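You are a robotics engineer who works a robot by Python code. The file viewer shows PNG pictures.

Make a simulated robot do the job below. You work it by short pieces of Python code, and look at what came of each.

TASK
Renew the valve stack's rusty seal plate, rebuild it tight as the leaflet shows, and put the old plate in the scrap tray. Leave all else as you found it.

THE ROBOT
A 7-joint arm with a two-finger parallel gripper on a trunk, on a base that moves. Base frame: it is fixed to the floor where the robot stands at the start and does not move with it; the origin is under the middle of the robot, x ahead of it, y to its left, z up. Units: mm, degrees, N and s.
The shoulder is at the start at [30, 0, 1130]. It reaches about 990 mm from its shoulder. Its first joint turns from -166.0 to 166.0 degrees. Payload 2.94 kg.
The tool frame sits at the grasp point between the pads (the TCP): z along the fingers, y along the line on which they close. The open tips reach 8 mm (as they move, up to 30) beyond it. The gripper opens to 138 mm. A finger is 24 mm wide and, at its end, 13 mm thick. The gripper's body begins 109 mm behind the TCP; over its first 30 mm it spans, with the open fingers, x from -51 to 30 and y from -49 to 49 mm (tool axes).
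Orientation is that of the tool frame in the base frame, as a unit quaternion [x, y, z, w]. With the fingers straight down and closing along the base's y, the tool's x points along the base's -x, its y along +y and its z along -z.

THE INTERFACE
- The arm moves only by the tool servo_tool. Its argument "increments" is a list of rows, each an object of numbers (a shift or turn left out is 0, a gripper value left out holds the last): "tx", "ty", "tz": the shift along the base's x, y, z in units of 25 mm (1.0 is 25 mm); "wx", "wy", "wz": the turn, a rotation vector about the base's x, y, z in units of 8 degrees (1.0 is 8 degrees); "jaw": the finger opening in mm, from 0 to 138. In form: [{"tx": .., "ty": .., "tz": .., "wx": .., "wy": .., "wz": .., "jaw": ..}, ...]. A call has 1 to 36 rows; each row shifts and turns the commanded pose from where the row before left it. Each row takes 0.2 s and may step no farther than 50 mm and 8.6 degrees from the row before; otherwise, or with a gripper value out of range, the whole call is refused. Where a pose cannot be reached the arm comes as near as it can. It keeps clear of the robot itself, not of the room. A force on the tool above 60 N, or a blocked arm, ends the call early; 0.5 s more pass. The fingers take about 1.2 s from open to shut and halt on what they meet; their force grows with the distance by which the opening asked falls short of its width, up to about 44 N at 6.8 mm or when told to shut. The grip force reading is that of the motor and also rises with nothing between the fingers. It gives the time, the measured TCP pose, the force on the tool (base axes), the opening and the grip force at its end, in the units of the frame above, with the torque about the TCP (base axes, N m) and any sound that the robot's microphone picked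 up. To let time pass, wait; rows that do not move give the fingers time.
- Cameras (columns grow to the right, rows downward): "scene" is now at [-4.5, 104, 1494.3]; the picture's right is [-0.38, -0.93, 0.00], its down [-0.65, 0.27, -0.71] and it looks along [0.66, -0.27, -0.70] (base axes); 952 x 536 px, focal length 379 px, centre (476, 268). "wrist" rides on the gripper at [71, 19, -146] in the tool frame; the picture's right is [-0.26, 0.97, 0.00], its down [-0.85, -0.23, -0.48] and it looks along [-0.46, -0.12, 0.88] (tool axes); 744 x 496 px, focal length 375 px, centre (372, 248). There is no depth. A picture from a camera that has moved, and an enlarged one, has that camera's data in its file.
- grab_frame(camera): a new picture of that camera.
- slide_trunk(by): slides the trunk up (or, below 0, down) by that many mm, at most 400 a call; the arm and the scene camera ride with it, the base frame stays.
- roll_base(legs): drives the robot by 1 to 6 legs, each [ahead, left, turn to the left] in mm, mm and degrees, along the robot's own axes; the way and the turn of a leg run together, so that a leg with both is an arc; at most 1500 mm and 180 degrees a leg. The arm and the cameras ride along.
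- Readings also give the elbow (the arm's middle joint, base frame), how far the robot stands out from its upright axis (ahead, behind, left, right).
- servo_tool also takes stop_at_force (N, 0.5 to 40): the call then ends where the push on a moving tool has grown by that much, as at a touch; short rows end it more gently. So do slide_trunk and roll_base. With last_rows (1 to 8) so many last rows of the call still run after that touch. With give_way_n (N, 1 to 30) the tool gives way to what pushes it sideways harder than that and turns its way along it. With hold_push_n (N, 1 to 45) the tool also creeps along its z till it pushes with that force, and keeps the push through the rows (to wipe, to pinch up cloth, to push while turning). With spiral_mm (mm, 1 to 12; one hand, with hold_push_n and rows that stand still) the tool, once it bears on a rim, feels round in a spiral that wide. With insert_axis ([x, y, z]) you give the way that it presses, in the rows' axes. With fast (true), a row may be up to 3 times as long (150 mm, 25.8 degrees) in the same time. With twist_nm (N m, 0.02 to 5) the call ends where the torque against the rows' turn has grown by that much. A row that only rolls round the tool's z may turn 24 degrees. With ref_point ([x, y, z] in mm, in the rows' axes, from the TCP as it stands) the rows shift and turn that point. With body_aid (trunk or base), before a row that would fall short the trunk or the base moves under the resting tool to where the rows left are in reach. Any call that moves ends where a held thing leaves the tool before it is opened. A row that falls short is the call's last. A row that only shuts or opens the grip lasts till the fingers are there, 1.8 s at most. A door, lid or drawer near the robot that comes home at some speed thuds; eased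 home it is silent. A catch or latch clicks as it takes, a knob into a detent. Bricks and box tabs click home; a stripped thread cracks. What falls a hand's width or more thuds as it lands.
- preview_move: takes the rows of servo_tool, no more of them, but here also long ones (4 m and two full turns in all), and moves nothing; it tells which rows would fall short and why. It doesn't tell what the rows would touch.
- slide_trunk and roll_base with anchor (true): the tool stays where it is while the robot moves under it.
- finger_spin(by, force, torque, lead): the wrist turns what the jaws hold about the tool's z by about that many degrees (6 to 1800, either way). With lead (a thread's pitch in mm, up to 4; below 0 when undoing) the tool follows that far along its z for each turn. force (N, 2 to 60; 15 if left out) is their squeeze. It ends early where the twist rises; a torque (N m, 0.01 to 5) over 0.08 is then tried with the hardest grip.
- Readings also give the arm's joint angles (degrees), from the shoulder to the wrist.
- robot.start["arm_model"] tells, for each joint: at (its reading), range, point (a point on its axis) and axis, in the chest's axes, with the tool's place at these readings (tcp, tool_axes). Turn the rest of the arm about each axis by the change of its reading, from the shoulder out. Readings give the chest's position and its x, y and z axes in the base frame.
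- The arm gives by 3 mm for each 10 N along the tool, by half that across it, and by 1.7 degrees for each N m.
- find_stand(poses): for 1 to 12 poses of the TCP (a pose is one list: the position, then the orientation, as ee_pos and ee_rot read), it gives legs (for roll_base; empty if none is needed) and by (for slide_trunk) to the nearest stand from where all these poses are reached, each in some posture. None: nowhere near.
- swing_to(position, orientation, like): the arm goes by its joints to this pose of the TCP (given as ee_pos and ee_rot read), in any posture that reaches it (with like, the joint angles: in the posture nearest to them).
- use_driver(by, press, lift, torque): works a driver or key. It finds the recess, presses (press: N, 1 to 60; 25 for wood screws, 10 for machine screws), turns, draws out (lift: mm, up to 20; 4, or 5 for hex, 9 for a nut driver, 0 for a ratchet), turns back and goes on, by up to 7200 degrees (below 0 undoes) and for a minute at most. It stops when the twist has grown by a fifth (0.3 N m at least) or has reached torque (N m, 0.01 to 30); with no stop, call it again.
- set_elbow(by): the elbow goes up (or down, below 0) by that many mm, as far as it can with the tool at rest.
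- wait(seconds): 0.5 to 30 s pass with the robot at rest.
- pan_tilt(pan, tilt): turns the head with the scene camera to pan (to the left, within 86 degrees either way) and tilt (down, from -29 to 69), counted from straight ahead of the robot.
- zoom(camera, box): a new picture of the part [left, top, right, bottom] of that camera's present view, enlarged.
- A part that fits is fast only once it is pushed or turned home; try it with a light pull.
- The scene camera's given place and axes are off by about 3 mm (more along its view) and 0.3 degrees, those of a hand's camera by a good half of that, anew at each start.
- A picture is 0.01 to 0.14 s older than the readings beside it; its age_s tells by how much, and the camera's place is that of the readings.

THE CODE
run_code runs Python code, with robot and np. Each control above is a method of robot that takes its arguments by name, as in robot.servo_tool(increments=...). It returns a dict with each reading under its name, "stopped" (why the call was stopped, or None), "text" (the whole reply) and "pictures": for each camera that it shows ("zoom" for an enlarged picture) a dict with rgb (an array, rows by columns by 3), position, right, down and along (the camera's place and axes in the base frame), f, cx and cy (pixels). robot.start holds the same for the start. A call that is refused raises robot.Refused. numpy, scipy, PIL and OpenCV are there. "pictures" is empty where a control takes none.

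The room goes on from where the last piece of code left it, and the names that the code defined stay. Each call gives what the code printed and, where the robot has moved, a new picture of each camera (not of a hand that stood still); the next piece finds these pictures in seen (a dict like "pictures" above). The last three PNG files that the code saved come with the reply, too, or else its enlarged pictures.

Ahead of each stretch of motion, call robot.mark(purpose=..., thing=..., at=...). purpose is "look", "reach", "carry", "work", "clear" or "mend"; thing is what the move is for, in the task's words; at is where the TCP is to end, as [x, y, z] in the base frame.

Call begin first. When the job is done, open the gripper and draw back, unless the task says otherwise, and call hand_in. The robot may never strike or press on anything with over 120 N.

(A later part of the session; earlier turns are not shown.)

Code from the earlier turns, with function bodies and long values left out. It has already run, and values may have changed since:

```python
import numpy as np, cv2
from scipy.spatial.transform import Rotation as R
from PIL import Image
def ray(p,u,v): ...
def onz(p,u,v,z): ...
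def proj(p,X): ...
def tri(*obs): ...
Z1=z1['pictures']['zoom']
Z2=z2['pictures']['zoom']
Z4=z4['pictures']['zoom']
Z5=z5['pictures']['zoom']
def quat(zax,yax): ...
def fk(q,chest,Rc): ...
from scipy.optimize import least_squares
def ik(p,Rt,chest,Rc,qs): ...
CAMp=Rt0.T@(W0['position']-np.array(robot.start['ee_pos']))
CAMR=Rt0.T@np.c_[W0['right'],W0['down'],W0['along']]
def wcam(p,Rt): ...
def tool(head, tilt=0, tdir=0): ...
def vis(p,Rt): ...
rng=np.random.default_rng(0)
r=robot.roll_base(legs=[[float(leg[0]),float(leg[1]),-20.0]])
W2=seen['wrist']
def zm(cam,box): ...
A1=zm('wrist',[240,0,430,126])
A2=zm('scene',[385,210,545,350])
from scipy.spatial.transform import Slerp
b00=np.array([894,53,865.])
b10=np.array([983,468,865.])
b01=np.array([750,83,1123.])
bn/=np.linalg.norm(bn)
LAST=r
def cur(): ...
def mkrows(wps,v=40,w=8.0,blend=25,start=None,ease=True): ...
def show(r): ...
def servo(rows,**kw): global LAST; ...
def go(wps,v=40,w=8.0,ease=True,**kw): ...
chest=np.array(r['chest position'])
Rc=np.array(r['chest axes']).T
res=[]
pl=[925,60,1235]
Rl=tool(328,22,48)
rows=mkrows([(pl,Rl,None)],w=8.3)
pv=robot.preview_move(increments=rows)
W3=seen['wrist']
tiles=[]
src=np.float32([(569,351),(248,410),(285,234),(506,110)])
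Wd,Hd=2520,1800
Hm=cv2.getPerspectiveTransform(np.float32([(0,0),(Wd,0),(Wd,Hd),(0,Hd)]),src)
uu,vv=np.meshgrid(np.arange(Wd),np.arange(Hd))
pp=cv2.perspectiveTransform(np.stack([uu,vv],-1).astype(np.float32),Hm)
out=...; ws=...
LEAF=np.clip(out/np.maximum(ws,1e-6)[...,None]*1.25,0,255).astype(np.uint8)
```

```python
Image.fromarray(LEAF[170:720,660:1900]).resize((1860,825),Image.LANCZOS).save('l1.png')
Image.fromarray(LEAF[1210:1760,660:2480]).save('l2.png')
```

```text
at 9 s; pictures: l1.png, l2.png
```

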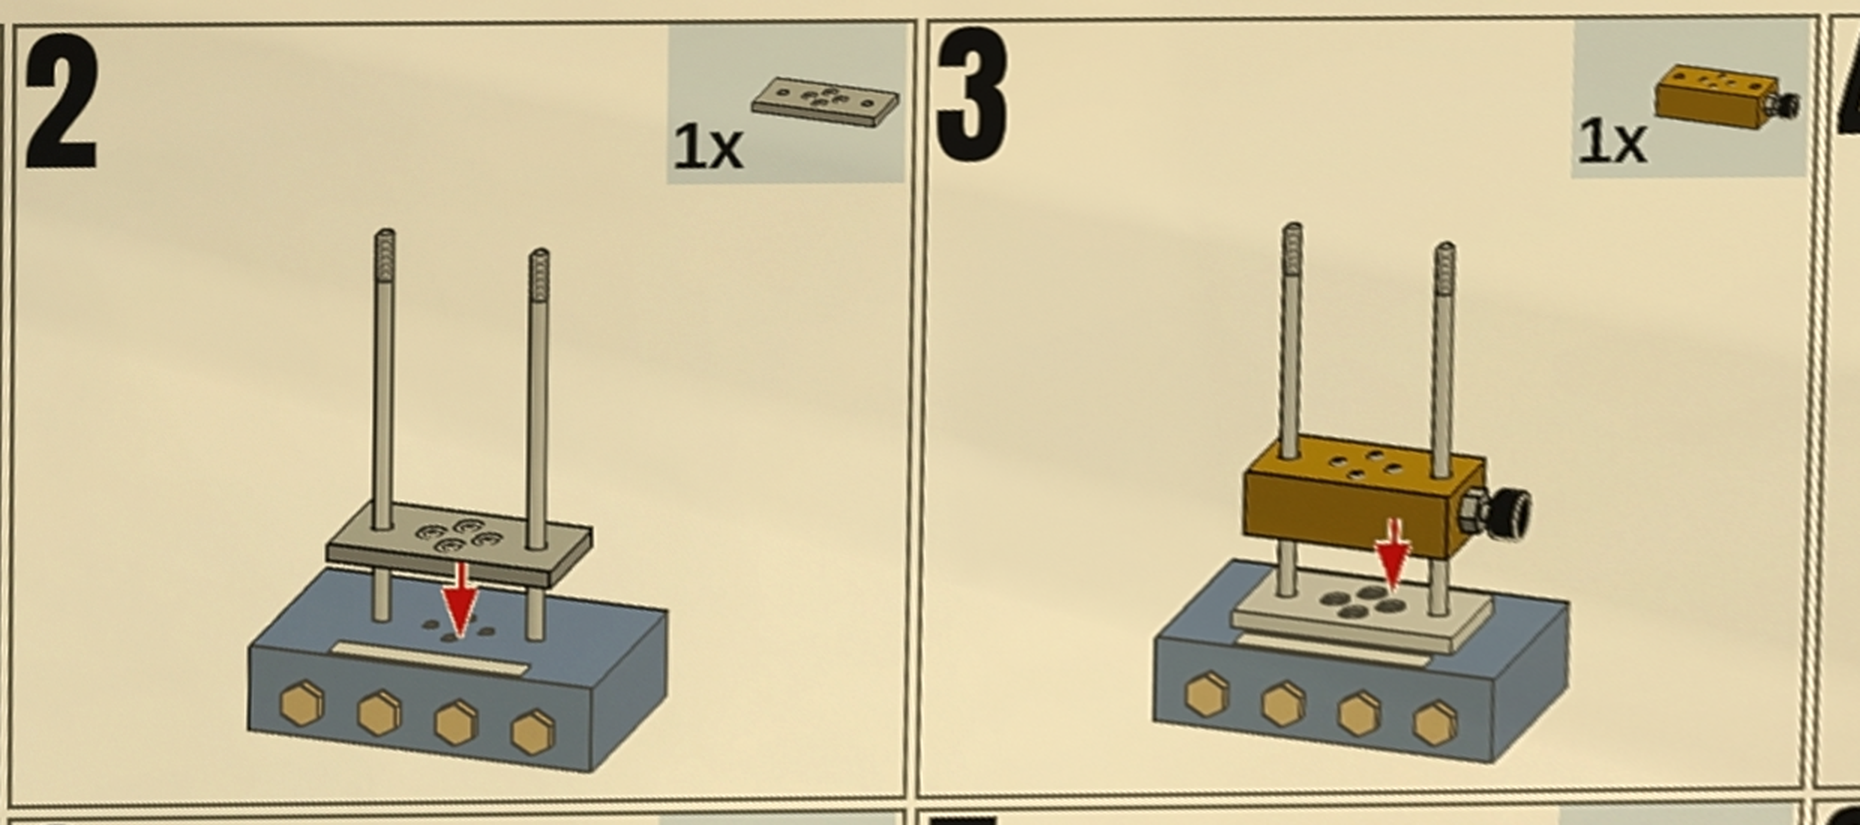

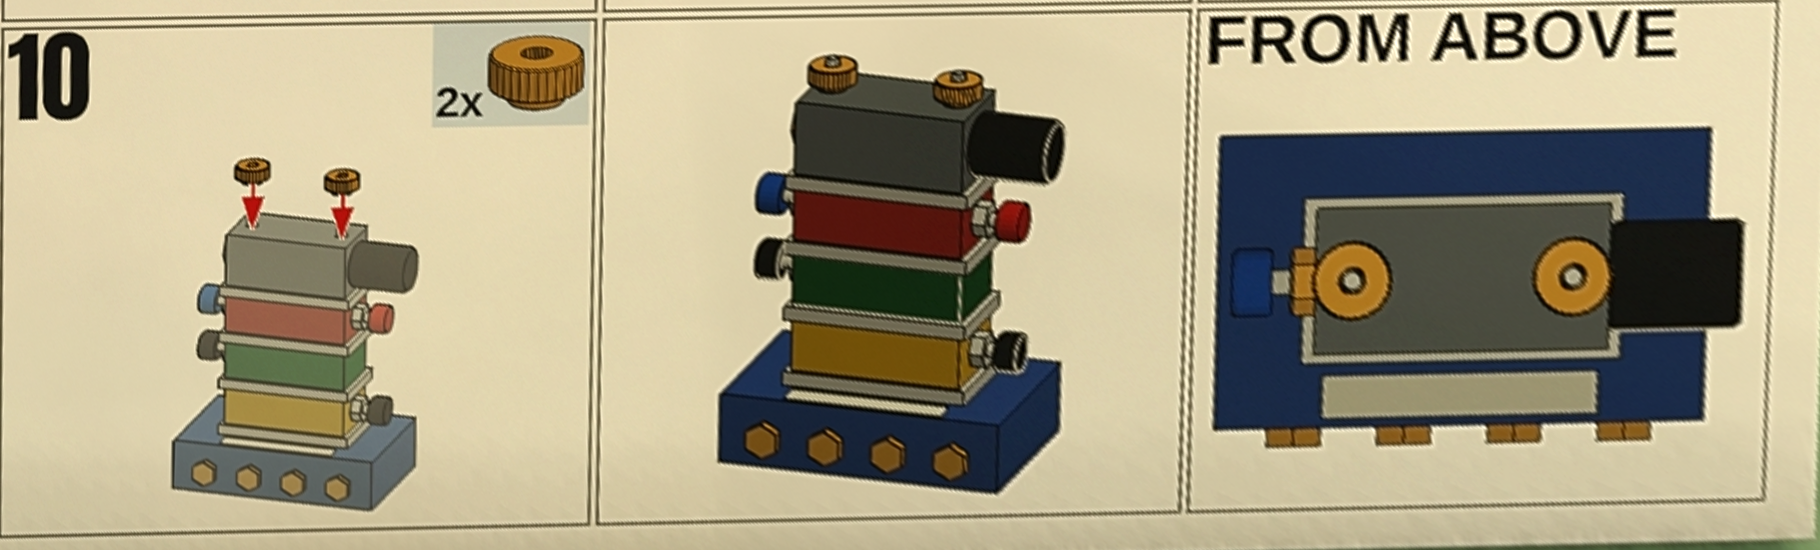

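```python
robot.mark(purpose='reach',thing='first thumb nut of the valve stack',at=[586,-37,1092])
r=go([([690,-45,1160],tool(300),50)])
W4=seen_w=r['pictures']['wrist'];R4=r
```

```text
t 11.2 pos [689.1, -45.6, 1159.6] head 299.90 tilt(x,y) 0.58 0.32 F [-0.3, -0.4, -0.2] Tq [-0.02, 0.01, 0.0] w 50.6 g 0.0 stopped None
    joint angles: [25.1, 8.8, 31.6, 96.3, -4.3, 75.8, -132.4]
    joints allow a turn about the tool's z of: [310.0, -40.0]
Traceback (most recent call last):
  File "code13", line 4, in <module>
    W4=seen_w=r['pictures']['wrist'];R4=r
              ~~~~~~~~~~~~~^^^^^^^^^
KeyError: 'wrist'
at 11 s; pictures: scene, wrist
```

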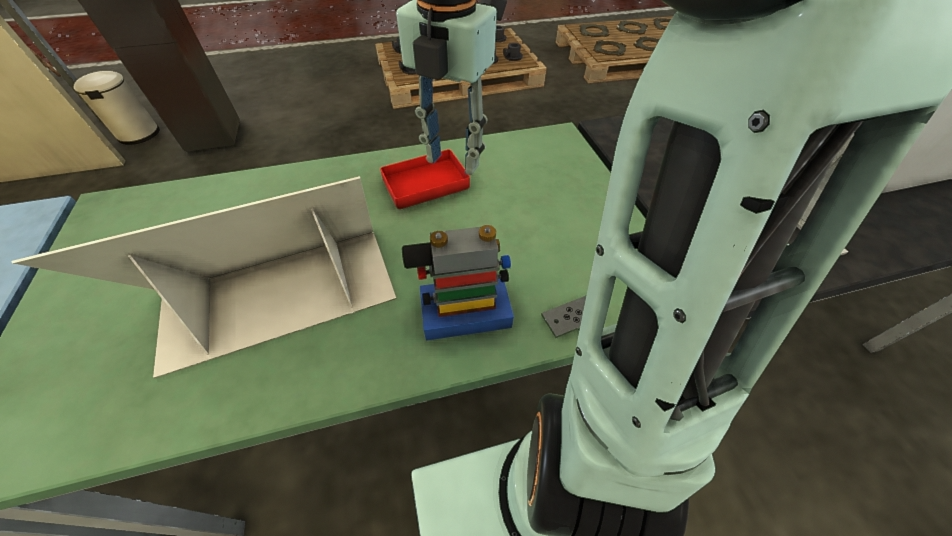

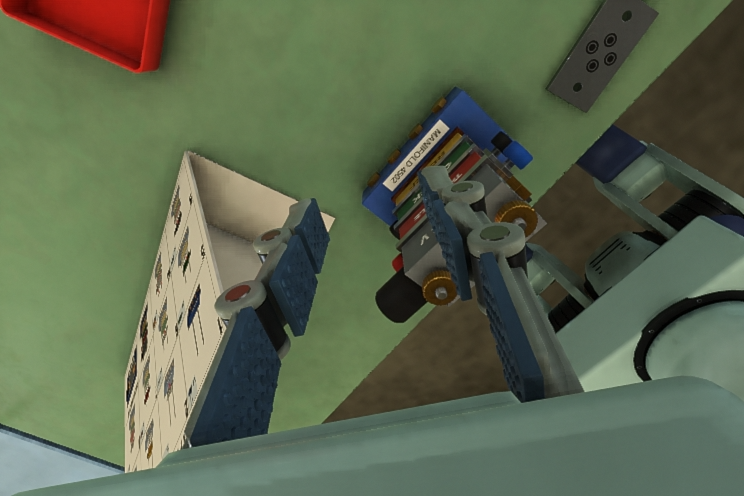

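```python
W4=seen['wrist'];R4=LAST
B1=zm('wrist',[350,80,590,330])
B2=zm('wrist',[520,100,744,350])
B3=zm('wrist',[250,150,490,310])
print(R4['text'])
```

```text
clock: 11.2
ee_pos: [689.1, -45.6, 1159.6]
ee_rot: [0.866, -0.501, 0.003, -0.005]
ft_force: [-0.3, -0.4, -0.2]
torque: [-0.02, 0.01, 0.0]
width: 50.6
grip_force: 0.0
joint angles: [25.1, 8.8, 31.6, 96.3, -4.3, 75.8, -132.4]
elbow: [345.7, 29.8, 1481.9]
joints allow a turn about the tool's z of: [310.0, -40.0]
trunk travel left (down, up): [-350.0, 104.0]
robot x, y, heading: [247.1, 89.5, -19.7]
stands out: [523.0, 283.0, 283.0, 283.0]
chest position: [247.1, 87.1, 1129.2]
chest axes: [[0.941, -0.3384, -0.0001], [0.3384, 0.941, -0.0001], [0.0001, 0.0, 1.0]]
head pan, tilt: [-15.0, 52.1]
at 11 s; pictures: 042_zoom.png, 043_zoom.png, 044_zoom.png
```

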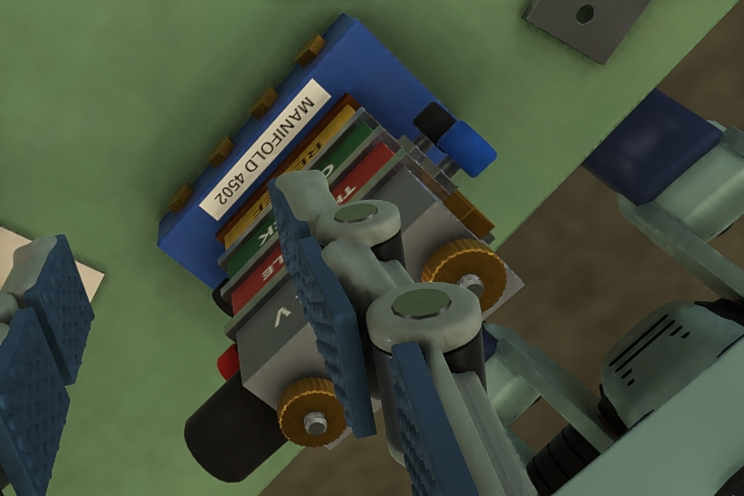

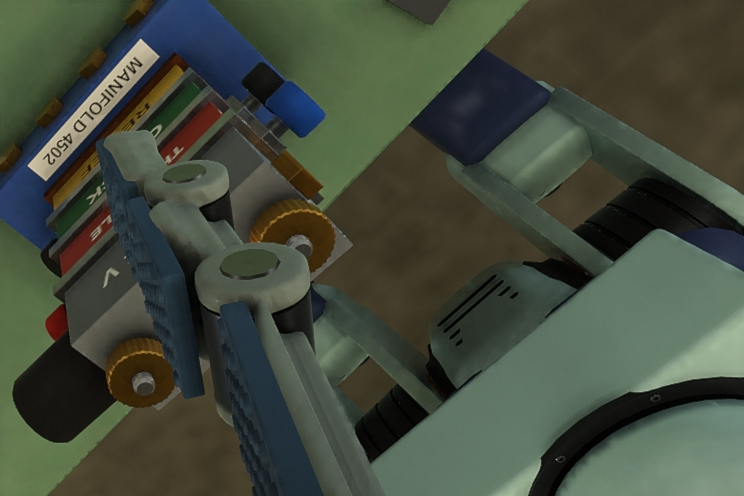

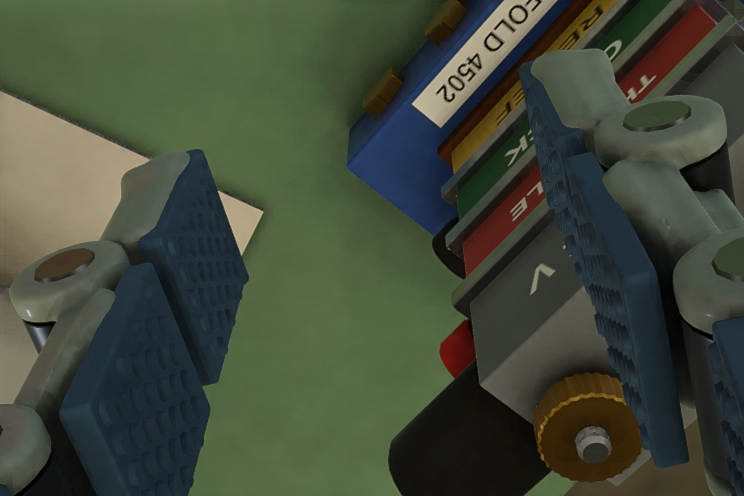

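```python
def pose_of(r): return np.array(r['ee_pos'],float),R.from_quat(r['ee_rot']).as_matrix()
def tool_ray(pic,u,v):
    # ray in the tool frame using the nominal mount
    d=CAMR@np.array([(u-pic['cx'])/pic['f'],(v-pic['cy'])/pic['f'],1.0])
    return CAMp.copy(),d/np.linalg.norm(d)
def on_tool(pic,u,v,axis,val):
    o,d=tool_ray(pic,u,v);return o+d*(val-o[axis])/d[axis]
print('50:',on_tool(B3,202,150,1,-25.3),on_tool(B3,248,280,1,-25.3),on_tool(B3,218,381,1,-25.3),on_tool(B3,157,243,1,-25.3))
print('138:',on_tool(W2,217,239,1,-69),on_tool(W2,239,281,1,-69),on_tool(W2,529,159,1,69),on_tool(W2,531,210,1,69))
print('knee',[onz(W4,607,160,z) for z in (100,300,500,700)])
print('studL',tri((Z2,442,435),(A1,590,201),(B3,593,446)),tri((A1,590,201),(B3,593,446)))
print('holeL',tri((Z4,517,252),(B1,585,14)))
# heights along the rear face from the start zoom: intersect rays with the vertical planes of the faces
C0=np.array([601.9,-4.3,0]);HL=64.7
l_=np.array([np.cos(np.radians(HL)),np.sin(np.radians(HL)),0]);s_=np.array([l_[1],-l_[0],0])
def ab(X): return np.array([(X-C0)@s_,(X-C0)@l_,X[2]])
def on_a(p,u,v,a):
    o,d=ray(p,u,v);return ab(o+d*(a-(o-C0)@s_)/(d@s_))
print('valve top corners',[ab(onz(A1,*uv,1062)) for uv in [(56,134),(639,17),(673,340),(138,438)]])
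print('valve FL,FR',ab(tri((Z2,484,356),(A1,639,17))[0]),ab(tri((Z2,220,319),(A1,56,134))[0]))
print('base',ab(tri((Z2,198,62),(A1,85,72))[0]))
Image.fromarray(Z1['rgb'][90:500,300:660]).resize((1080,1230),Image.LANCZOS).save('a.png')
Image.fromarray(Z2['rgb'][90:470,180:540]).resize((1080,1140),Image.LANCZOS).save('b.png')
```

```text
50: [ 14.1 -25.3  26.9] [ -9.5 -25.3  26. ] [ -7.  -25.3  -9.2] [ 16.2 -25.3 -11.6]
138: [ 14.5 -69.    4.7] [ -9.  -69.    4.7] [15.6 69.   2.2] [-8.  69.   4.2]
knee [array([-97.7,  12. , 100. ]), array([ 35.8,  -9.7, 300. ]), array([169.3, -31.3, 500. ]), array([302.8, -53. , 700. ])]
studL (array([ 618. ,   27.1, 1077.9]), [1.1, 1.8, 1.6]) (array([ 617. ,   28.5, 1073.4]), [0.7, 0.7])
holeL (array([ 486.1, -132.5,  863.6]), [0.9, 0.9])
valve top corners [array([ -24.2,  -47.9, 1062. ]), array([ -24.2,   48.6, 1062. ]), array([  23.8,   48.4, 1062. ]), array([  23.9,  -48.3, 1062. ])]
valve FL,FR [ -23.8   47.6 1063. ] [ -23.9  -48.8 1062.8]
base [-47.7 -79.9 900.5]
at 11 s; pictures: a.png, b.png
```

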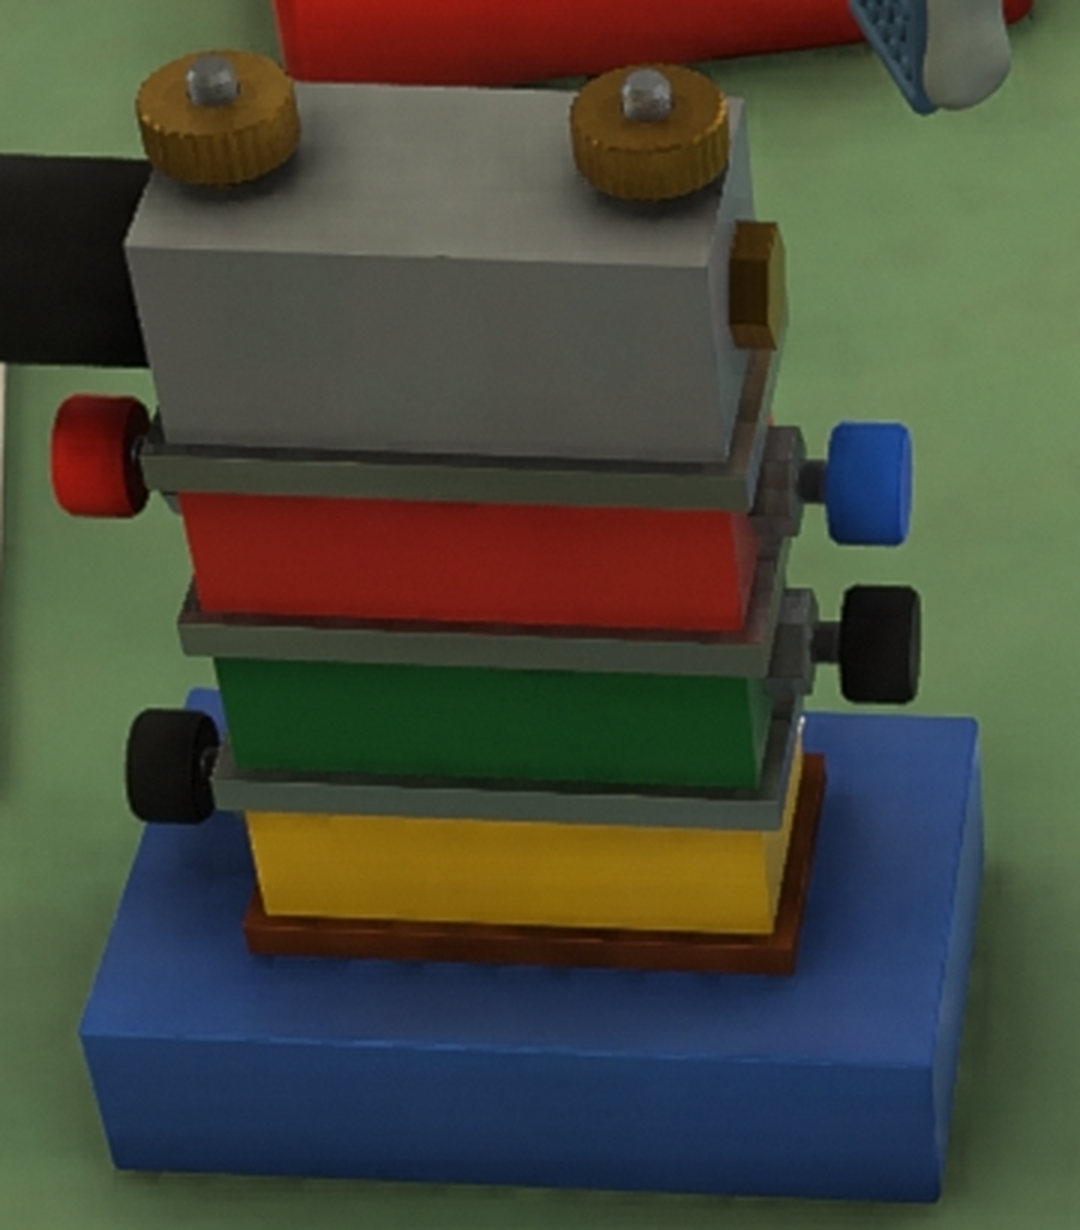

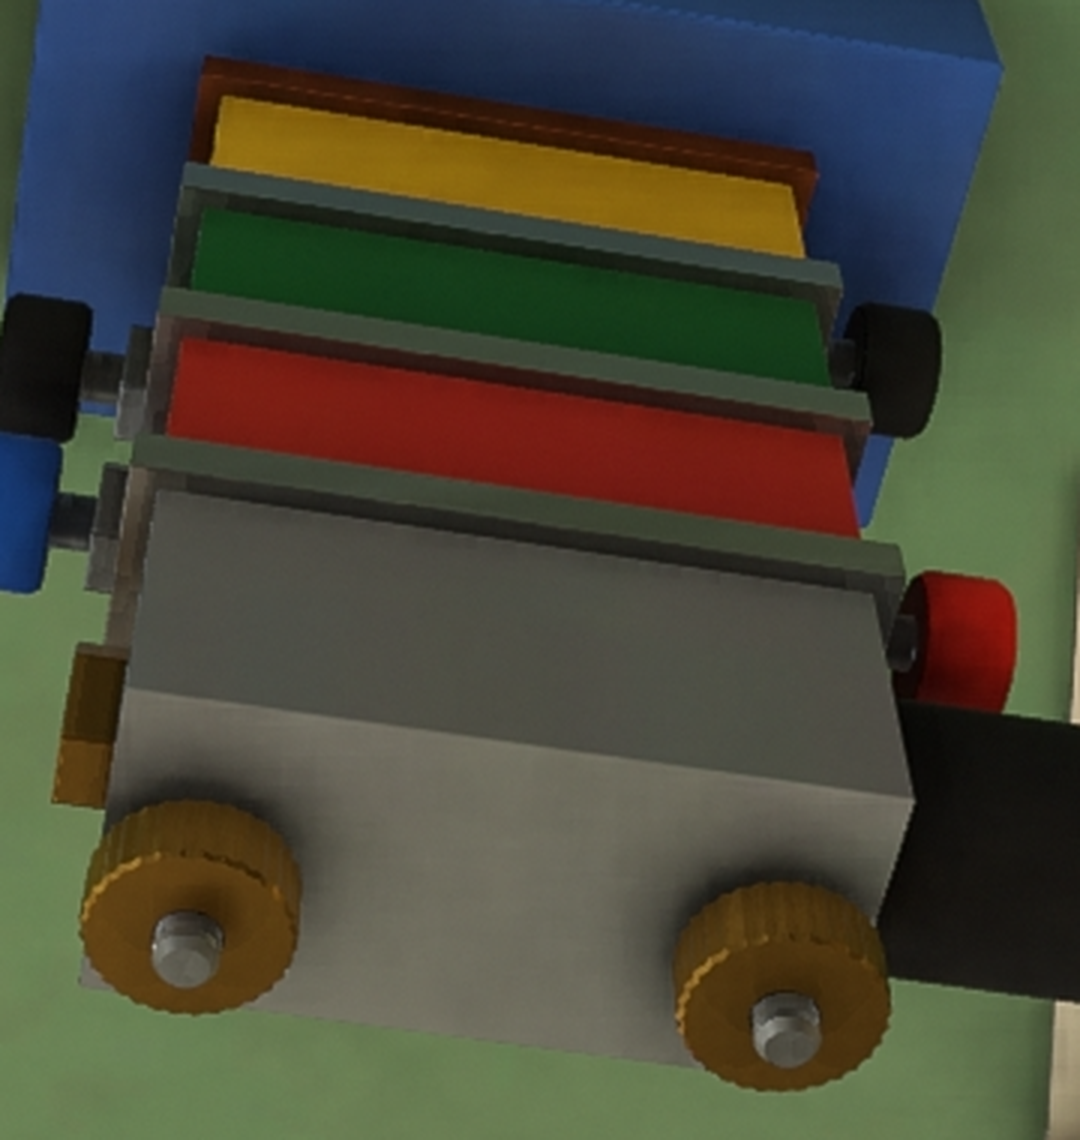

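```python
B4=zm('wrist',[415,200,550,310])
B5=zm('wrist',[520,0,690,115])
B6=zm('wrist',[270,150,450,270])
```

```text
at 11 s; pictures: 045_zoom.png, 046_zoom.png, 047_zoom.png
```

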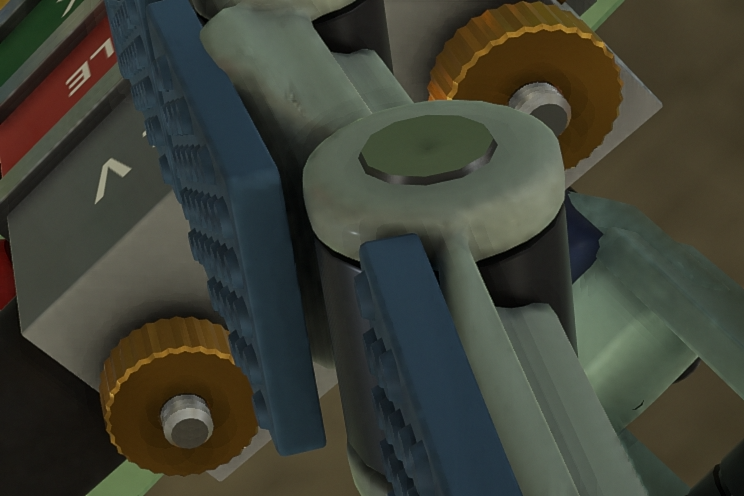

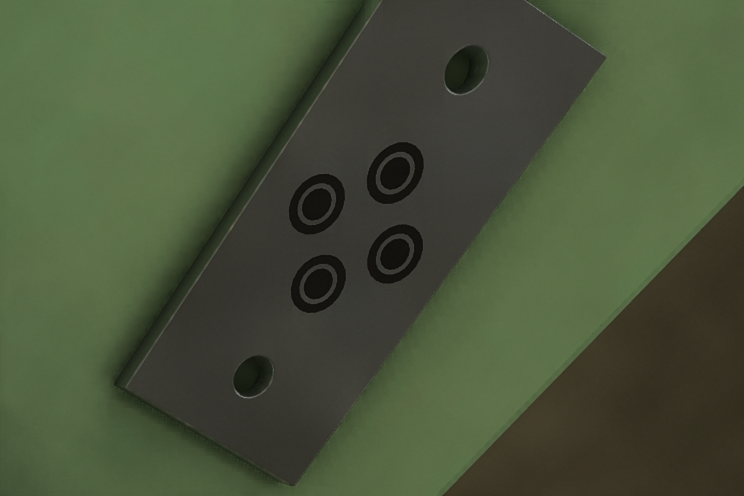

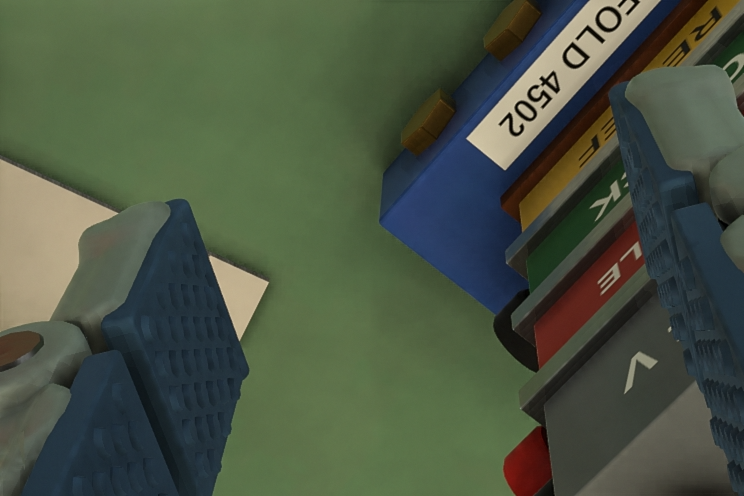

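```python
def bb(x,y): return (x/3+179.67,y/3+89.67)
def aa(x,y): return (x/3+299.67,y/3+89.67)
P0=dict(cx=601.9,cy=-4.3,hd=64.7,hs=36,zs=1080,hv=48,wv=24,zv=1062,hb=80,wb=50,zb=898,hp=51,wp=27,t=8,z0=906,z1=944,z2=982,z3=1020,
        nx=478,ny=-163,nh=78.5,zn=868,pa=12,pb=13)
def frame(x,y,h):
    l=np.array([np.cos(np.radians(h)),np.sin(np.radians(h)),0]);s=np.array([l[1],-l[0],0]);c=np.array([x,y,0])
    return lambda a,b,z: c+a*s+b*l+np.array([0,0,z])
def point(P,n):
    F=frame(P['cx'],P['cy'],P['hd']);N=frame(P['nx'],P['ny'],P['nh'])
    k=n[0]
    if k=='stud': return F(0,n[1]*P['hs'],P['zs'])
    if k=='vt': return F(n[1]*P['wv'],n[2]*P['hv'],P['zv'])
    if k=='vb': return F(n[1]*P['wv'],n[2]*P['hv'],P['z3'])
    if k=='bt': return F(n[1]*P['wb'],n[2]*P['hb'],P['zb'])
    if k=='pt': return F(n[2]*P['wp'],n[3]*P['hp'],P['z%d'%n[1]])
    if k=='pb': return F(n[2]*P['wp'],n[3]*P['hp'],P['z%d'%n[1]]-P['t'])
    if k=='nc': return N(n[1]*P['wp'],n[2]*P['hp'],P['zn'])
    if k=='nh': return N(0,n[1]*P['hs'],P['zn'])
    if k=='np': return N(n[1]*P['pa'],n[2]*P['pb'],P['zn'])
OBS=[]
def add(pic,cam,pid,lst,sig=1.5):
    for n,uv in lst: OBS.append((pic,cam,pid,n,np.array(uv,float),sig))
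add(Z2,'w',0,[(('stud',1),bb(787,1045)),(('stud',-1),bb(185,964)),(('vt',-1,1),bb(914,801)),(('vt',-1,-1),bb(127,687)),(('vt',1,-1),bb(78,984)),
 (('vb',-1,1),bb(872,595)),(('vb',-1,-1),bb(157,490)),(('pt',3,-1,1),bb(904,577)),(('pt',3,-1,-1),bb(130,466)),(('pb',3,-1,1),bb(897,547)),(('pb',3,-1,-1),bb(136,436)),
 (('pt',2,-1,1),bb(871,420)),(('pt',2,-1,-1),bb(159,314)),(('pb',2,-1,1),bb(866,394)),(('pb',2,-1,-1),bb(164,288)),
 (('pt',1,-1,1),bb(842,287)),(('pt',1,-1,-1),bb(182,186)),(('pb',1,-1,1),bb(838,264)),(('pb',1,-1,-1),bb(186,163)),
 (('pt',0,-1,1),bb(818,176)),(('pt',0,-1,-1),bb(201,76)),(('pb',0,-1,1),bb(813,155)),(('pb',0,-1,-1),bb(206,57)),(('bt',-1,1),bb(1002,66)),(('bt',-1,-1),(198,62))])
add(A1,'w',2,[(('stud',1),(590,201)),(('stud',-1),(145,286)),(('vt',-1,-1),(56,134)),(('vt',-1,1),(639,17)),(('vt',1,1),(673,340)),(('vt',1,-1),(138,438)),(('bt',-1,-1),(84,71)),(('bt',1,-1),(186,456)),(('bt',1,1),(743,356))])
add(B4,'w',4,[(('stud',1),(188,432)),(('vt',1,1),(22,334)),(('vt',-1,1),(220,481)),(('vt',-1,-1),(662,105)),(('vb',1,1),(7,216))])
add(B6,'w',4,[(('bt',1,1),(380,222)),(('pt',0,1,1),(501,202)),(('pt',1,1,1),(507,262)),(('pt',2,1,1),(513,328)),(('pt',3,1,1),(521,409))],2)
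add(B5,'w',4,[(('nc',1,1),(124,389)),(('nc',-1,1),(293,486)),(('nc',-1,-1),(606,57)),(('nh',1),(253,377)),(('nh',-1),(466,70)),(('np',0,1),(318,284)),(('np',0,-1),(395,173)),(('np',1,0),(317,204)),(('np',-1,0),(395,254))])
add(Z4,'w',0,[(('nh',1),(517,252)),(('nh',-1),(251,269)),(('np',0,1),(431,258)),(('np',0,-1),(335,265)),(('np',-1,0),(372,218)),(('np',1,0),(394,304)),(('nc',-1,1),(556,151)),(('nc',-1,-1),(164,178)),(('nc',1,-1),(221,365)),(('nc',1,1),(595,341))])
add(Z5,'s',10,[(('nh',1),(313,282)),(('nh',-1),(626,236)),(('np',0,1),(414,267)),(('np',0,-1),(527,251)),(('np',1,0),(458,220)),(('np',-1,0),(484,299)),(('nc',1,1),(220,207)),(('nc',1,-1),(660,143)),(('nc',-1,-1),(726,316)),(('nc',-1,1),(269,385))],2)
add(A2,'s',12,[(('stud',1),(377,96)),(('stud',-1),(566,74)),(('nh',1),(827,427)),(('np',0,1),(868,410)),(('np',1,0),(878,382)),(('np',0,-1),(913,392)),(('np',-1,0),(904,421)),(('vt',-1,1),(356,179)),(('vt',-1,-1),(604,148)),(('vt',1,1),(344,88))])
add(Z1,'s',10,[(('stud',1),aa(210,66)),(('stud',-1),aa(646,80)),(('vt',-1,1),aa(126,247)),(('vt',-1,-1),aa(707,266)),(('vt',1,-1),aa(744,98)),(('pt',3,-1,1),aa(141,455)),(('pt',3,-1,-1),aa(747,477)),(('pt',2,-1,1),aa(178,622)),(('pt',2,-1,-1),aa(765,644)),(('pt',1,-1,-1),aa(781,800)),(('pt',0,-1,1),aa(244,925)),(('pt',0,-1,-1),aa(798,946)),(('bt',-1,1),aa(79,1033)),(('bt',-1,-1),aa(932,1066)),(('bt',1,-1),aa(978,718))])
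def corr(pic,e):
    M=np.c_[pic['right'],pic['down'],pic['along']]
    U,_,V=np.linalg.svd(M);M=U@V
    M2=M@R.from_rotvec(np.radians(e[3:])).as_matrix()
    q=dict(pic);q['position']=pic['position']+M@e[:3];q['right'],q['down'],q['along']=M2.T
    return q
def solve(P0,extra=None,sp=0.3,sr=0.05):
    keys=list(P0);pids=sorted({o[2] for o in OBS})
    def un(x):
        P=dict(zip(keys,x));k=len(keys)
        return P,x[k:k+6],x[k+6:k+12],{p:x[k+12+6*i:k+18+6*i] for i,p in enumerate(pids)}
    def f(x):
        P,ew,es,ep=un(x);res=[];cache={}
        for pic,cam,pid,n,uv,sig in OBS:
            if id(pic) not in cache: cache[id(pic)]=corr(pic,(ew if cam=='w' else es)+ep[pid])
            res+=list((proj(cache[id(pic)],point(P,n))-uv)/sig)
        res+=list(ew/[1.7,1.7,2.5,.18,.18,.18])+list(es/[3,3,5,.3,.3,.3])
        for p in pids: res+=list(ep[p]/[sp,sp,sp,sr,sr,sr])
        if extra: res+=list(extra(P,ew))
        return np.array(res)
    x0=np.r_[[P0[k] for k in keys],np.zeros(12+6*len(pids))]
    s=least_squares(f,x0,loss='soft_l1',f_scale=2)
    P,ew,es,ep=un(s.x);sd=np.sqrt(np.diag(np.linalg.inv(s.jac.T@s.jac)))
    print({k:(round(float(P[k]),2),round(float(sd[i]),2)) for i,k in enumerate(keys)})
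    print('ew',np.round(ew,2).tolist(),np.round(sd[len(keys):len(keys)+6],2).tolist(),'es',np.round(es,2).tolist())
    for p in pids: print(p,np.round(ep[p],2).tolist())
    rr=s.fun[:2*len(OBS)].reshape(-1,2);print('rms',np.sqrt((rr**2).mean()))
    for o,x in zip(OBS,rr):
        if np.abs(x).max()>2: print('  out',o[2],o[3],x*o[5])
    return P,ew,es
PM,EW,ES=solve(P0)
def tool_ray(pic,u,v,ew=None):
    ew=EW if ew is None else ew
    d=CAMR@R.from_rotvec(np.radians(ew[3:])).as_matrix()@np.array([(u-pic['cx'])/pic['f'],(v-pic['cy'])/pic['f'],1.0])
    return CAMp+CAMR@ew[:3],d/np.linalg.norm(d)
print('cam shift in tool',CAMR@EW[:3])
print('50:',on_tool(B6,187,198,1,-25.3),on_tool(B6,249,373,1,-25.3),on_tool(B3,218,381,1,-25.3),on_tool(B6,134,317,1,-25.3))
print('138:',on_tool(W2,217,239,1,-69),on_tool(W2,239,281,1,-69),on_tool(W2,529,159,1,69),on_tool(W2,531,210,1,69))
```

```text
{'cx': (603.32, 0.32), 'cy': (-6.13, 0.3), 'hd': (64.79, 0.13), 'hs': (36.01, 0.14), 'zs': (1081.17, 2.19), 'hv': (47.94, 0.15), 'wv': (23.8, 0.11), 'zv': (1062.33, 2.19), 'hb': (79.76, 0.3), 'wb': (47.72, 0.23), 'zb': (898.42, 2.45), 'hp': (51.84, 0.15), 'wp': (26.62, 0.14), 't': (7.39, 0.56), 'z0': (906.45, 2.46), 'z1': (944.17, 2.38), 'z2': (982.26, 2.32), 'z3': (1020.66, 2.24), 'nx': (480.53, 0.6), 'ny': (-166.11, 0.61), 'nh': (78.8, 0.15), 'zn': (866.66, 2.39), 'pa': (12.03, 0.18), 'pb': (13.03, 0.15)}
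ew [-1.02, 1.4, 1.68, -0.04, 0.08, -0.09] [0.4, 1.06, 1.94, 0.07, 0.06, 0.1] es [0.36, -1.09, 4.77, 0.09, 0.21, -0.15]
0 [0.15, -0.11, -0.06, 0.04, 0.02, 0.02]
2 [-0.15, 0.06, 0.18, -0.01, -0.0, -0.0]
4 [-0.03, 0.09, -0.1, -0.03, -0.01, -0.02]
10 [0.05, 0.01, 0.09, 0.01, 0.02, -0.01]
12 [-0.05, -0.02, -0.08, -0.0, -0.01, 0.01]
rms 0.4585165226357457
  out 4 ('pt', 0, 1, 1) [0.4 5.2]
cam shift in tool [-1.7 -1.5  0.8]
50: [ 14.  -25.3  22.8] [ -9.2 -25.3  22.2] [ -6.6 -25.3 -12.6] [ 15.4 -25.3 -12.2]
138: [ 13.3 -69.    3.2] [ -9.8 -69.    3.2] [12.4 69.   7. ] [-11.8  69.    8.9]
at 11 s; pictures: none, as the robot has not moved
```

```python
F=frame(PM['cx'],PM['cy'],PM['hd'])
cz=corr(Z2,EW);ca=corr(A1,EW);cb=corr(B4,EW)
print('nut top',tri((cz,*bb(783,1015)),(ca,589,199),(cb,182,412)))
print('nut dia',np.linalg.norm(onz(ca,508,205,1075)-onz(ca,670,193,1075)))
pn=F(0,-36,1101)
robot.mark(purpose='reach',thing='right thumb nut of the valve stack',at=[float(x) for x in F(0,-36,1096)])
r=go([(F(0,-36,1135),tool(205),44),(pn,None,44,20)])
print(pn)
```

```text
nut top (array([ 618.8,   26.4, 1076.2]), [0.4, 0.6, 0.3])
nut dia 25.768896466508465
Traceback (most recent call last):
  File "code18", line 8, in <module>
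    r=go([(F(0,-36,1135),tool(205),44),(pn,None,44,20)])
  File "code9", line 45, in go
    rows=mkrows(wps,v,w,ease=ease)
  File "code9", line 28, in mkrows
    pn=np.mean([pos(x) for x in ts],axis=0);Rn=sl(float(np.mean(ts)))
                                               ~~^^^^^^^^^^^^^^^^^^^^
ValueError: Interpolation times must be within the range [0.0, 13.562642481404207], both inclusive.
at 11 s; pictures: none, as the robot has not moved
```

```python
def mkrows(wps,v=40,w=8.0,start=None,ease=True):
    p,M=cur() if start is None else start
    P=[p];Rs=[M];J=[None]
    for a in wps:
        P.append(np.array(a[0],float));Rs.append(Rs[-1] if a[1] is None else a[1]);J.append(a[2] if len(a)>2 else None)
    vs=[(a[3] if len(a)>3 else v) for a in wps]
    dur=[max(np.linalg.norm(P[i+1]-P[i])/vs[i],np.degrees(R.from_matrix(Rs[i+1]@Rs[i].T).magnitude())/w,0.2) for i in range(len(wps))]
    tt=np.r_[0,np.cumsum(dur)]
    k=0.6 if ease else 0.0
    n=int(np.ceil(tt[-1]+2*k-1e-6))
    sl=Slerp(tt,R.from_matrix(np.array(Rs)));P=np.array(P)
    pos=lambda t: np.array([np.interp(t,tt,P[:,i]) for i in range(3)])
    rows=[];pp=p;RR=R.from_matrix(M)
    for i in range(1,n+1):
        t=-k+(tt[-1]+2*k)*i/n
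        ts=np.clip(t+np.linspace(-k,k,7),0,tt[-1]);tm=float(np.clip(np.mean(ts),0,tt[-1]))
        pn=np.mean([pos(x) for x in ts],axis=0);Rn=sl(tm)
        if i==n: pn=P[-1];Rn=R.from_matrix(Rs[-1])
        d=(pn-pp)/25;wv=np.degrees((Rn*RR.inv()).as_rotvec())/8
        row=dict(tx=float(d[0]),ty=float(d[1]),tz=float(d[2]),wx=float(wv[0]),wy=float(wv[1]),wz=float(wv[2]))
        seg=min(max(np.searchsorted(tt,tm,side='left'),1),len(wps))
        if J[seg] is not None: row['jaw']=float(J[seg])
        rows.append(row);pp=pn;RR=Rn
    return rows
pn=F(0,-36,1101)
r=go([(F(0,-36,1135),tool(205),44),(pn,None,44,15)])
print(pn)
C1=zm('wrist',[260,170,470,310])
C2=zm('scene',[420,170,530,270])
```

```text
t 16.4 pos [588.4, -38.4, 1101.3] head 204.96 tilt(x,y) -0.16 0.20 F [0.1, 0.4, -0.1] Tq [0.02, 0.03, 0.0] w 43.5 g 0.1 stopped None
    joint angles: [-37.3, -6.1, -35.5, 120.2, -3.7, 65.0, -41.3]
    joints allow a turn about the tool's z of: [10.0, -130.0]
[ 588.   -38.7 1101. ]
at 16 s; pictures: scene, wrist, 049_zoom.png, 050_zoom.png
```

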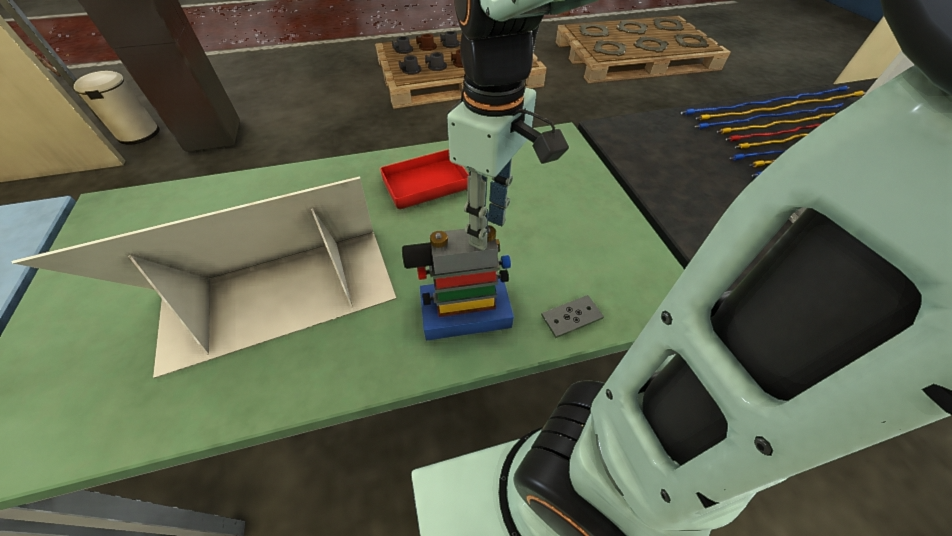

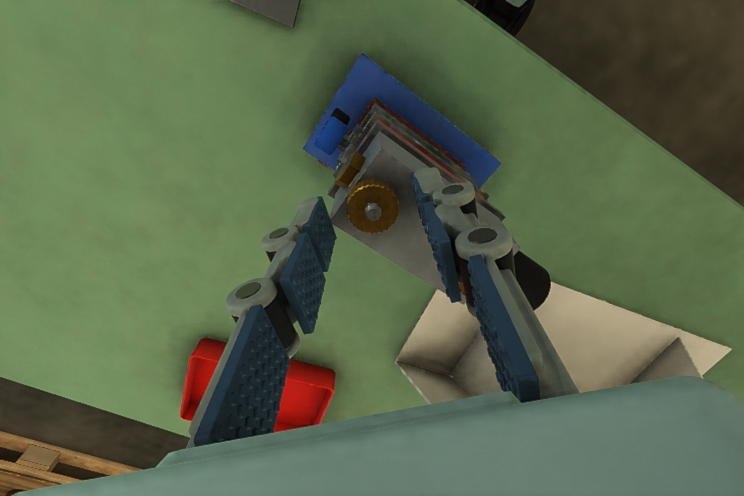

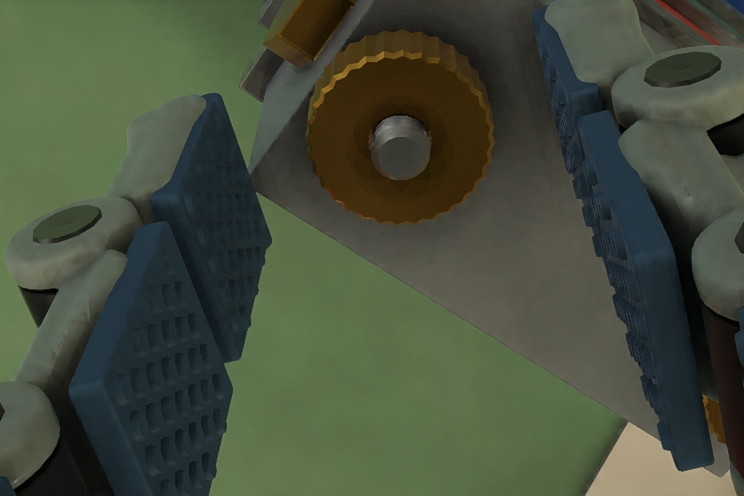

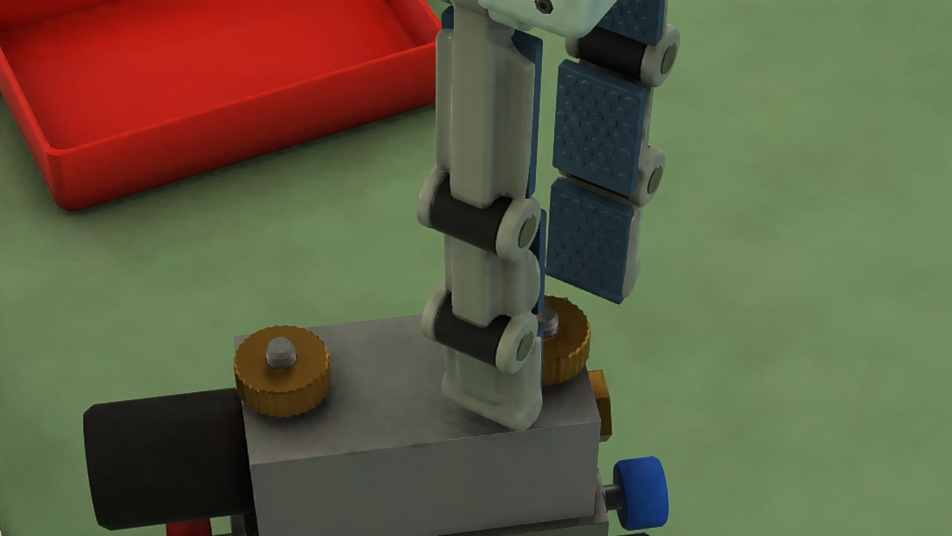

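```python
W5=seen['wrist'];R5=LAST
C3=zm('wrist',[290,40,520,195])
add(C1,'w',5,[(('stud',-1),(401,157)),(('vt',1,-1),(250,188))])
add(C2,'s',15,[(('stud',1),(281,347)),(('vt',1,1),(234,337)),(('vt',-1,1),(250,464)),(('vt',-1,-1),(600,420))],2)
PM,EW,ES=solve(PM)
F=frame(PM['cx'],PM['cy'],PM['hd'])
p,M=cur()
cc=corr(C1,EW);cs=corr(C2,ES)
X,e=tri((cc,219,92),(cs,621,305));print('far pad tip corner (tool)',M.T@(X-p),e)
X,e=tri((cc,272,241),(cs,547,273));print('far pad tip corner (tool)',M.T@(X-p),e)
print('stud in tool',M.T@(F(0,-36,PM['zs'])-p))
for d in (90,-90):
    print(d,robot.preview_move(increments=[dict(wz=-np.sign(d)*1.0)]*11)['text'])
print(R5['text'])
```

```text
{'cx': (603.13, 0.31), 'cy': (-6.15, 0.28), 'hd': (64.78, 0.12), 'hs': (36.14, 0.13), 'zs': (1080.66, 2.18), 'hv': (47.96, 0.15), 'wv': (23.82, 0.11), 'zv': (1062.04, 2.19), 'hb': (79.9, 0.3), 'wb': (47.79, 0.23), 'zb': (897.73, 2.45), 'hp': (51.92, 0.15), 'wp': (26.66, 0.14), 't': (7.39, 0.56), 'z0': (905.75, 2.46), 'z1': (943.57, 2.38), 'z2': (981.76, 2.31), 'z3': (1020.27, 2.24), 'nx': (480.13, 0.6), 'ny': (-166.42, 0.59), 'nh': (78.8, 0.15), 'zn': (865.9, 2.38), 'pa': (12.04, 0.18), 'pb': (13.05, 0.15)}
ew [-0.94, 1.58, 1.6, -0.01, 0.06, -0.09] [0.39, 1.06, 1.93, 0.06, 0.06, 0.1] es [0.53, -0.68, 3.74, 0.08, 0.21, -0.14]
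0 [0.15, -0.24, -0.07, 0.07, 0.02, 0.02]
2 [-0.21, -0.06, 0.17, -0.01, -0.0, -0.0]
4 [0.04, -0.0, -0.05, -0.02, -0.0, -0.03]
5 [-0.02, 0.4, -0.02, -0.03, -0.01, 0.0]
10 [0.07, 0.03, 0.08, 0.0, 0.02, -0.01]
12 [-0.04, -0.03, -0.05, 0.0, -0.01, 0.01]
15 [-0.02, -0.0, -0.01, 0.0, -0.01, -0.0]
rms 0.4887998475456406
  out 2 ('stud', -1) [-3.2  0. ]
  out 4 ('pt', 0, 1, 1) [0.5 5.2]
far pad tip corner (tool) [ 13.4 -23.2  30.3] [0.2, 0.2]
far pad tip corner (tool) [-10.3 -22.9  29.5] [0.2, 0.2]
stud in tool [ 0.7 -0.1 20.6]
90 every row is in reach
-90 every row is in reach
clock: 16.4
ee_pos: [588.4, -38.4, 1101.3]
ee_rot: [-0.216, 0.976, 0.002, -0.001]
ft_force: [0.1, 0.4, -0.1]
torque: [0.02, 0.03, 0.0]
width: 43.5
grip_force: 0.1
joint angles: [-37.3, -6.1, -35.5, 120.2, -3.7, 65.0, -41.3]
elbow: [268.8, 54.8, 1492.9]
joints allow a turn about the tool's z of: [10.0, -130.0]
trunk travel left (down, up): [-350.0, 104.0]
robot x, y, heading: [247.1, 89.5, -19.7]
stands out: [419.0, 283.0, 283.0, 283.0]
chest position: [247.1, 87.2, 1129.3]
chest axes: [[0.941, -0.3384, -0.0001], [0.3384, 0.941, -0.0001], [0.0001, 0.0, 1.0]]
head pan, tilt: [-15.0, 52.1]
at 16 s; pictures: scene, wrist, 052_zoom.png
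```

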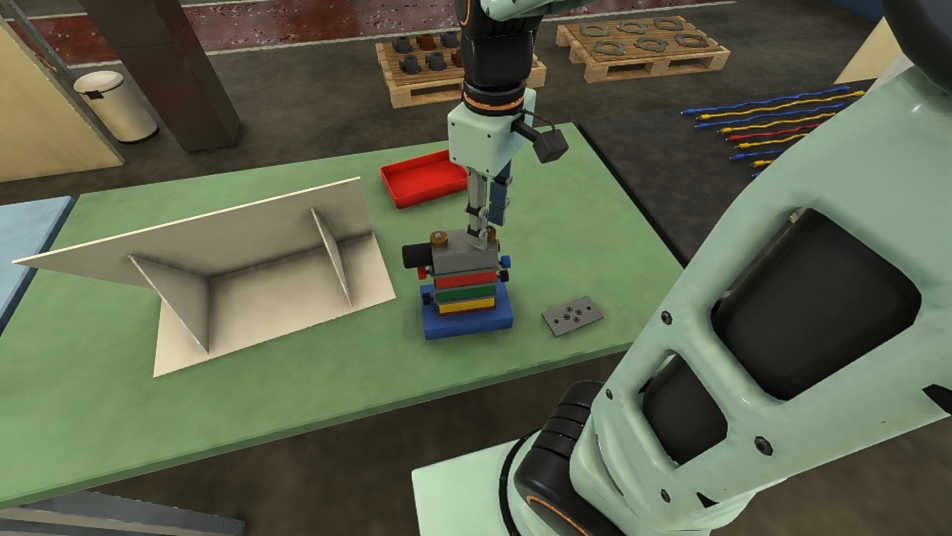

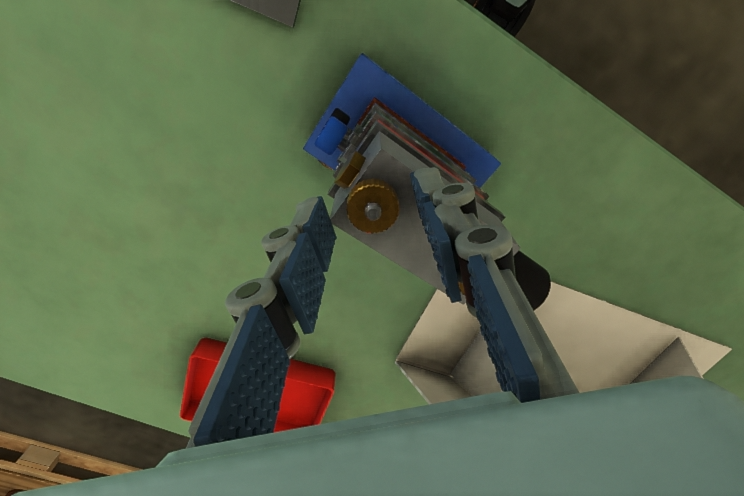

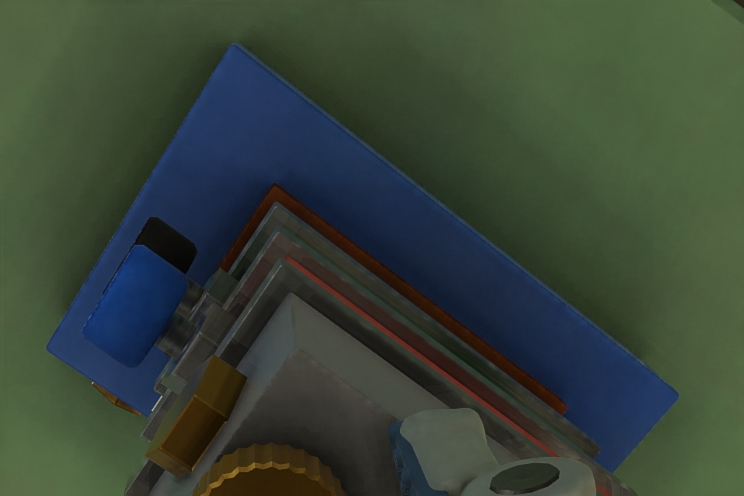

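```python
r=go([(F(0,-36,1095.8),tool(205),36)],v=10)
robot.mark(purpose='work',thing='undo the right thumb nut',at=[float(x) for x in F(0,-36,1110)])
def spin(**kw):
    global LAST
    r=robot.finger_spin(**kw);LAST=r;show(r);return r
r=spin(by=-720,lead=-1.25,torque=1.0,force=15)
C1=zm('wrist',[280,150,470,277])
C2=zm('scene',[420,190,530,260])
```

```text
t 17.1 pos [588.3, -37.2, 1095.8] head 204.96 tilt(x,y) -0.16 0.20 F [-0.1, -0.5, 0.1] Tq [-0.03, 0.04, 0.0] w 35.7 g 0.2 stopped None
    joint angles: [-37.2, -5.7, -35.6, 120.7, -3.5, 64.1, -41.6]
    joints allow a turn about the tool's z of: [10.0, -130.0]
t 84.6 pos [587.5, -35.9, 1097.6] head 316.21 tilt(x,y) 0.28 -0.23 F [-0.4, 0.7, 0.8] Tq [0.01, -0.01, -0.03] w 38.2 g 0.1 stopped None
    mean force: [0.23, -0.19, 0.08]
    joint angles: [-85.2, -23.5, -70.1, 121.1, -24.0, 69.0, -130.1]
    fingers rolled: -471.0
    strokes: 8
at 85 s; pictures: scene, wrist, 058_zoom.png, 059_zoom.png
```

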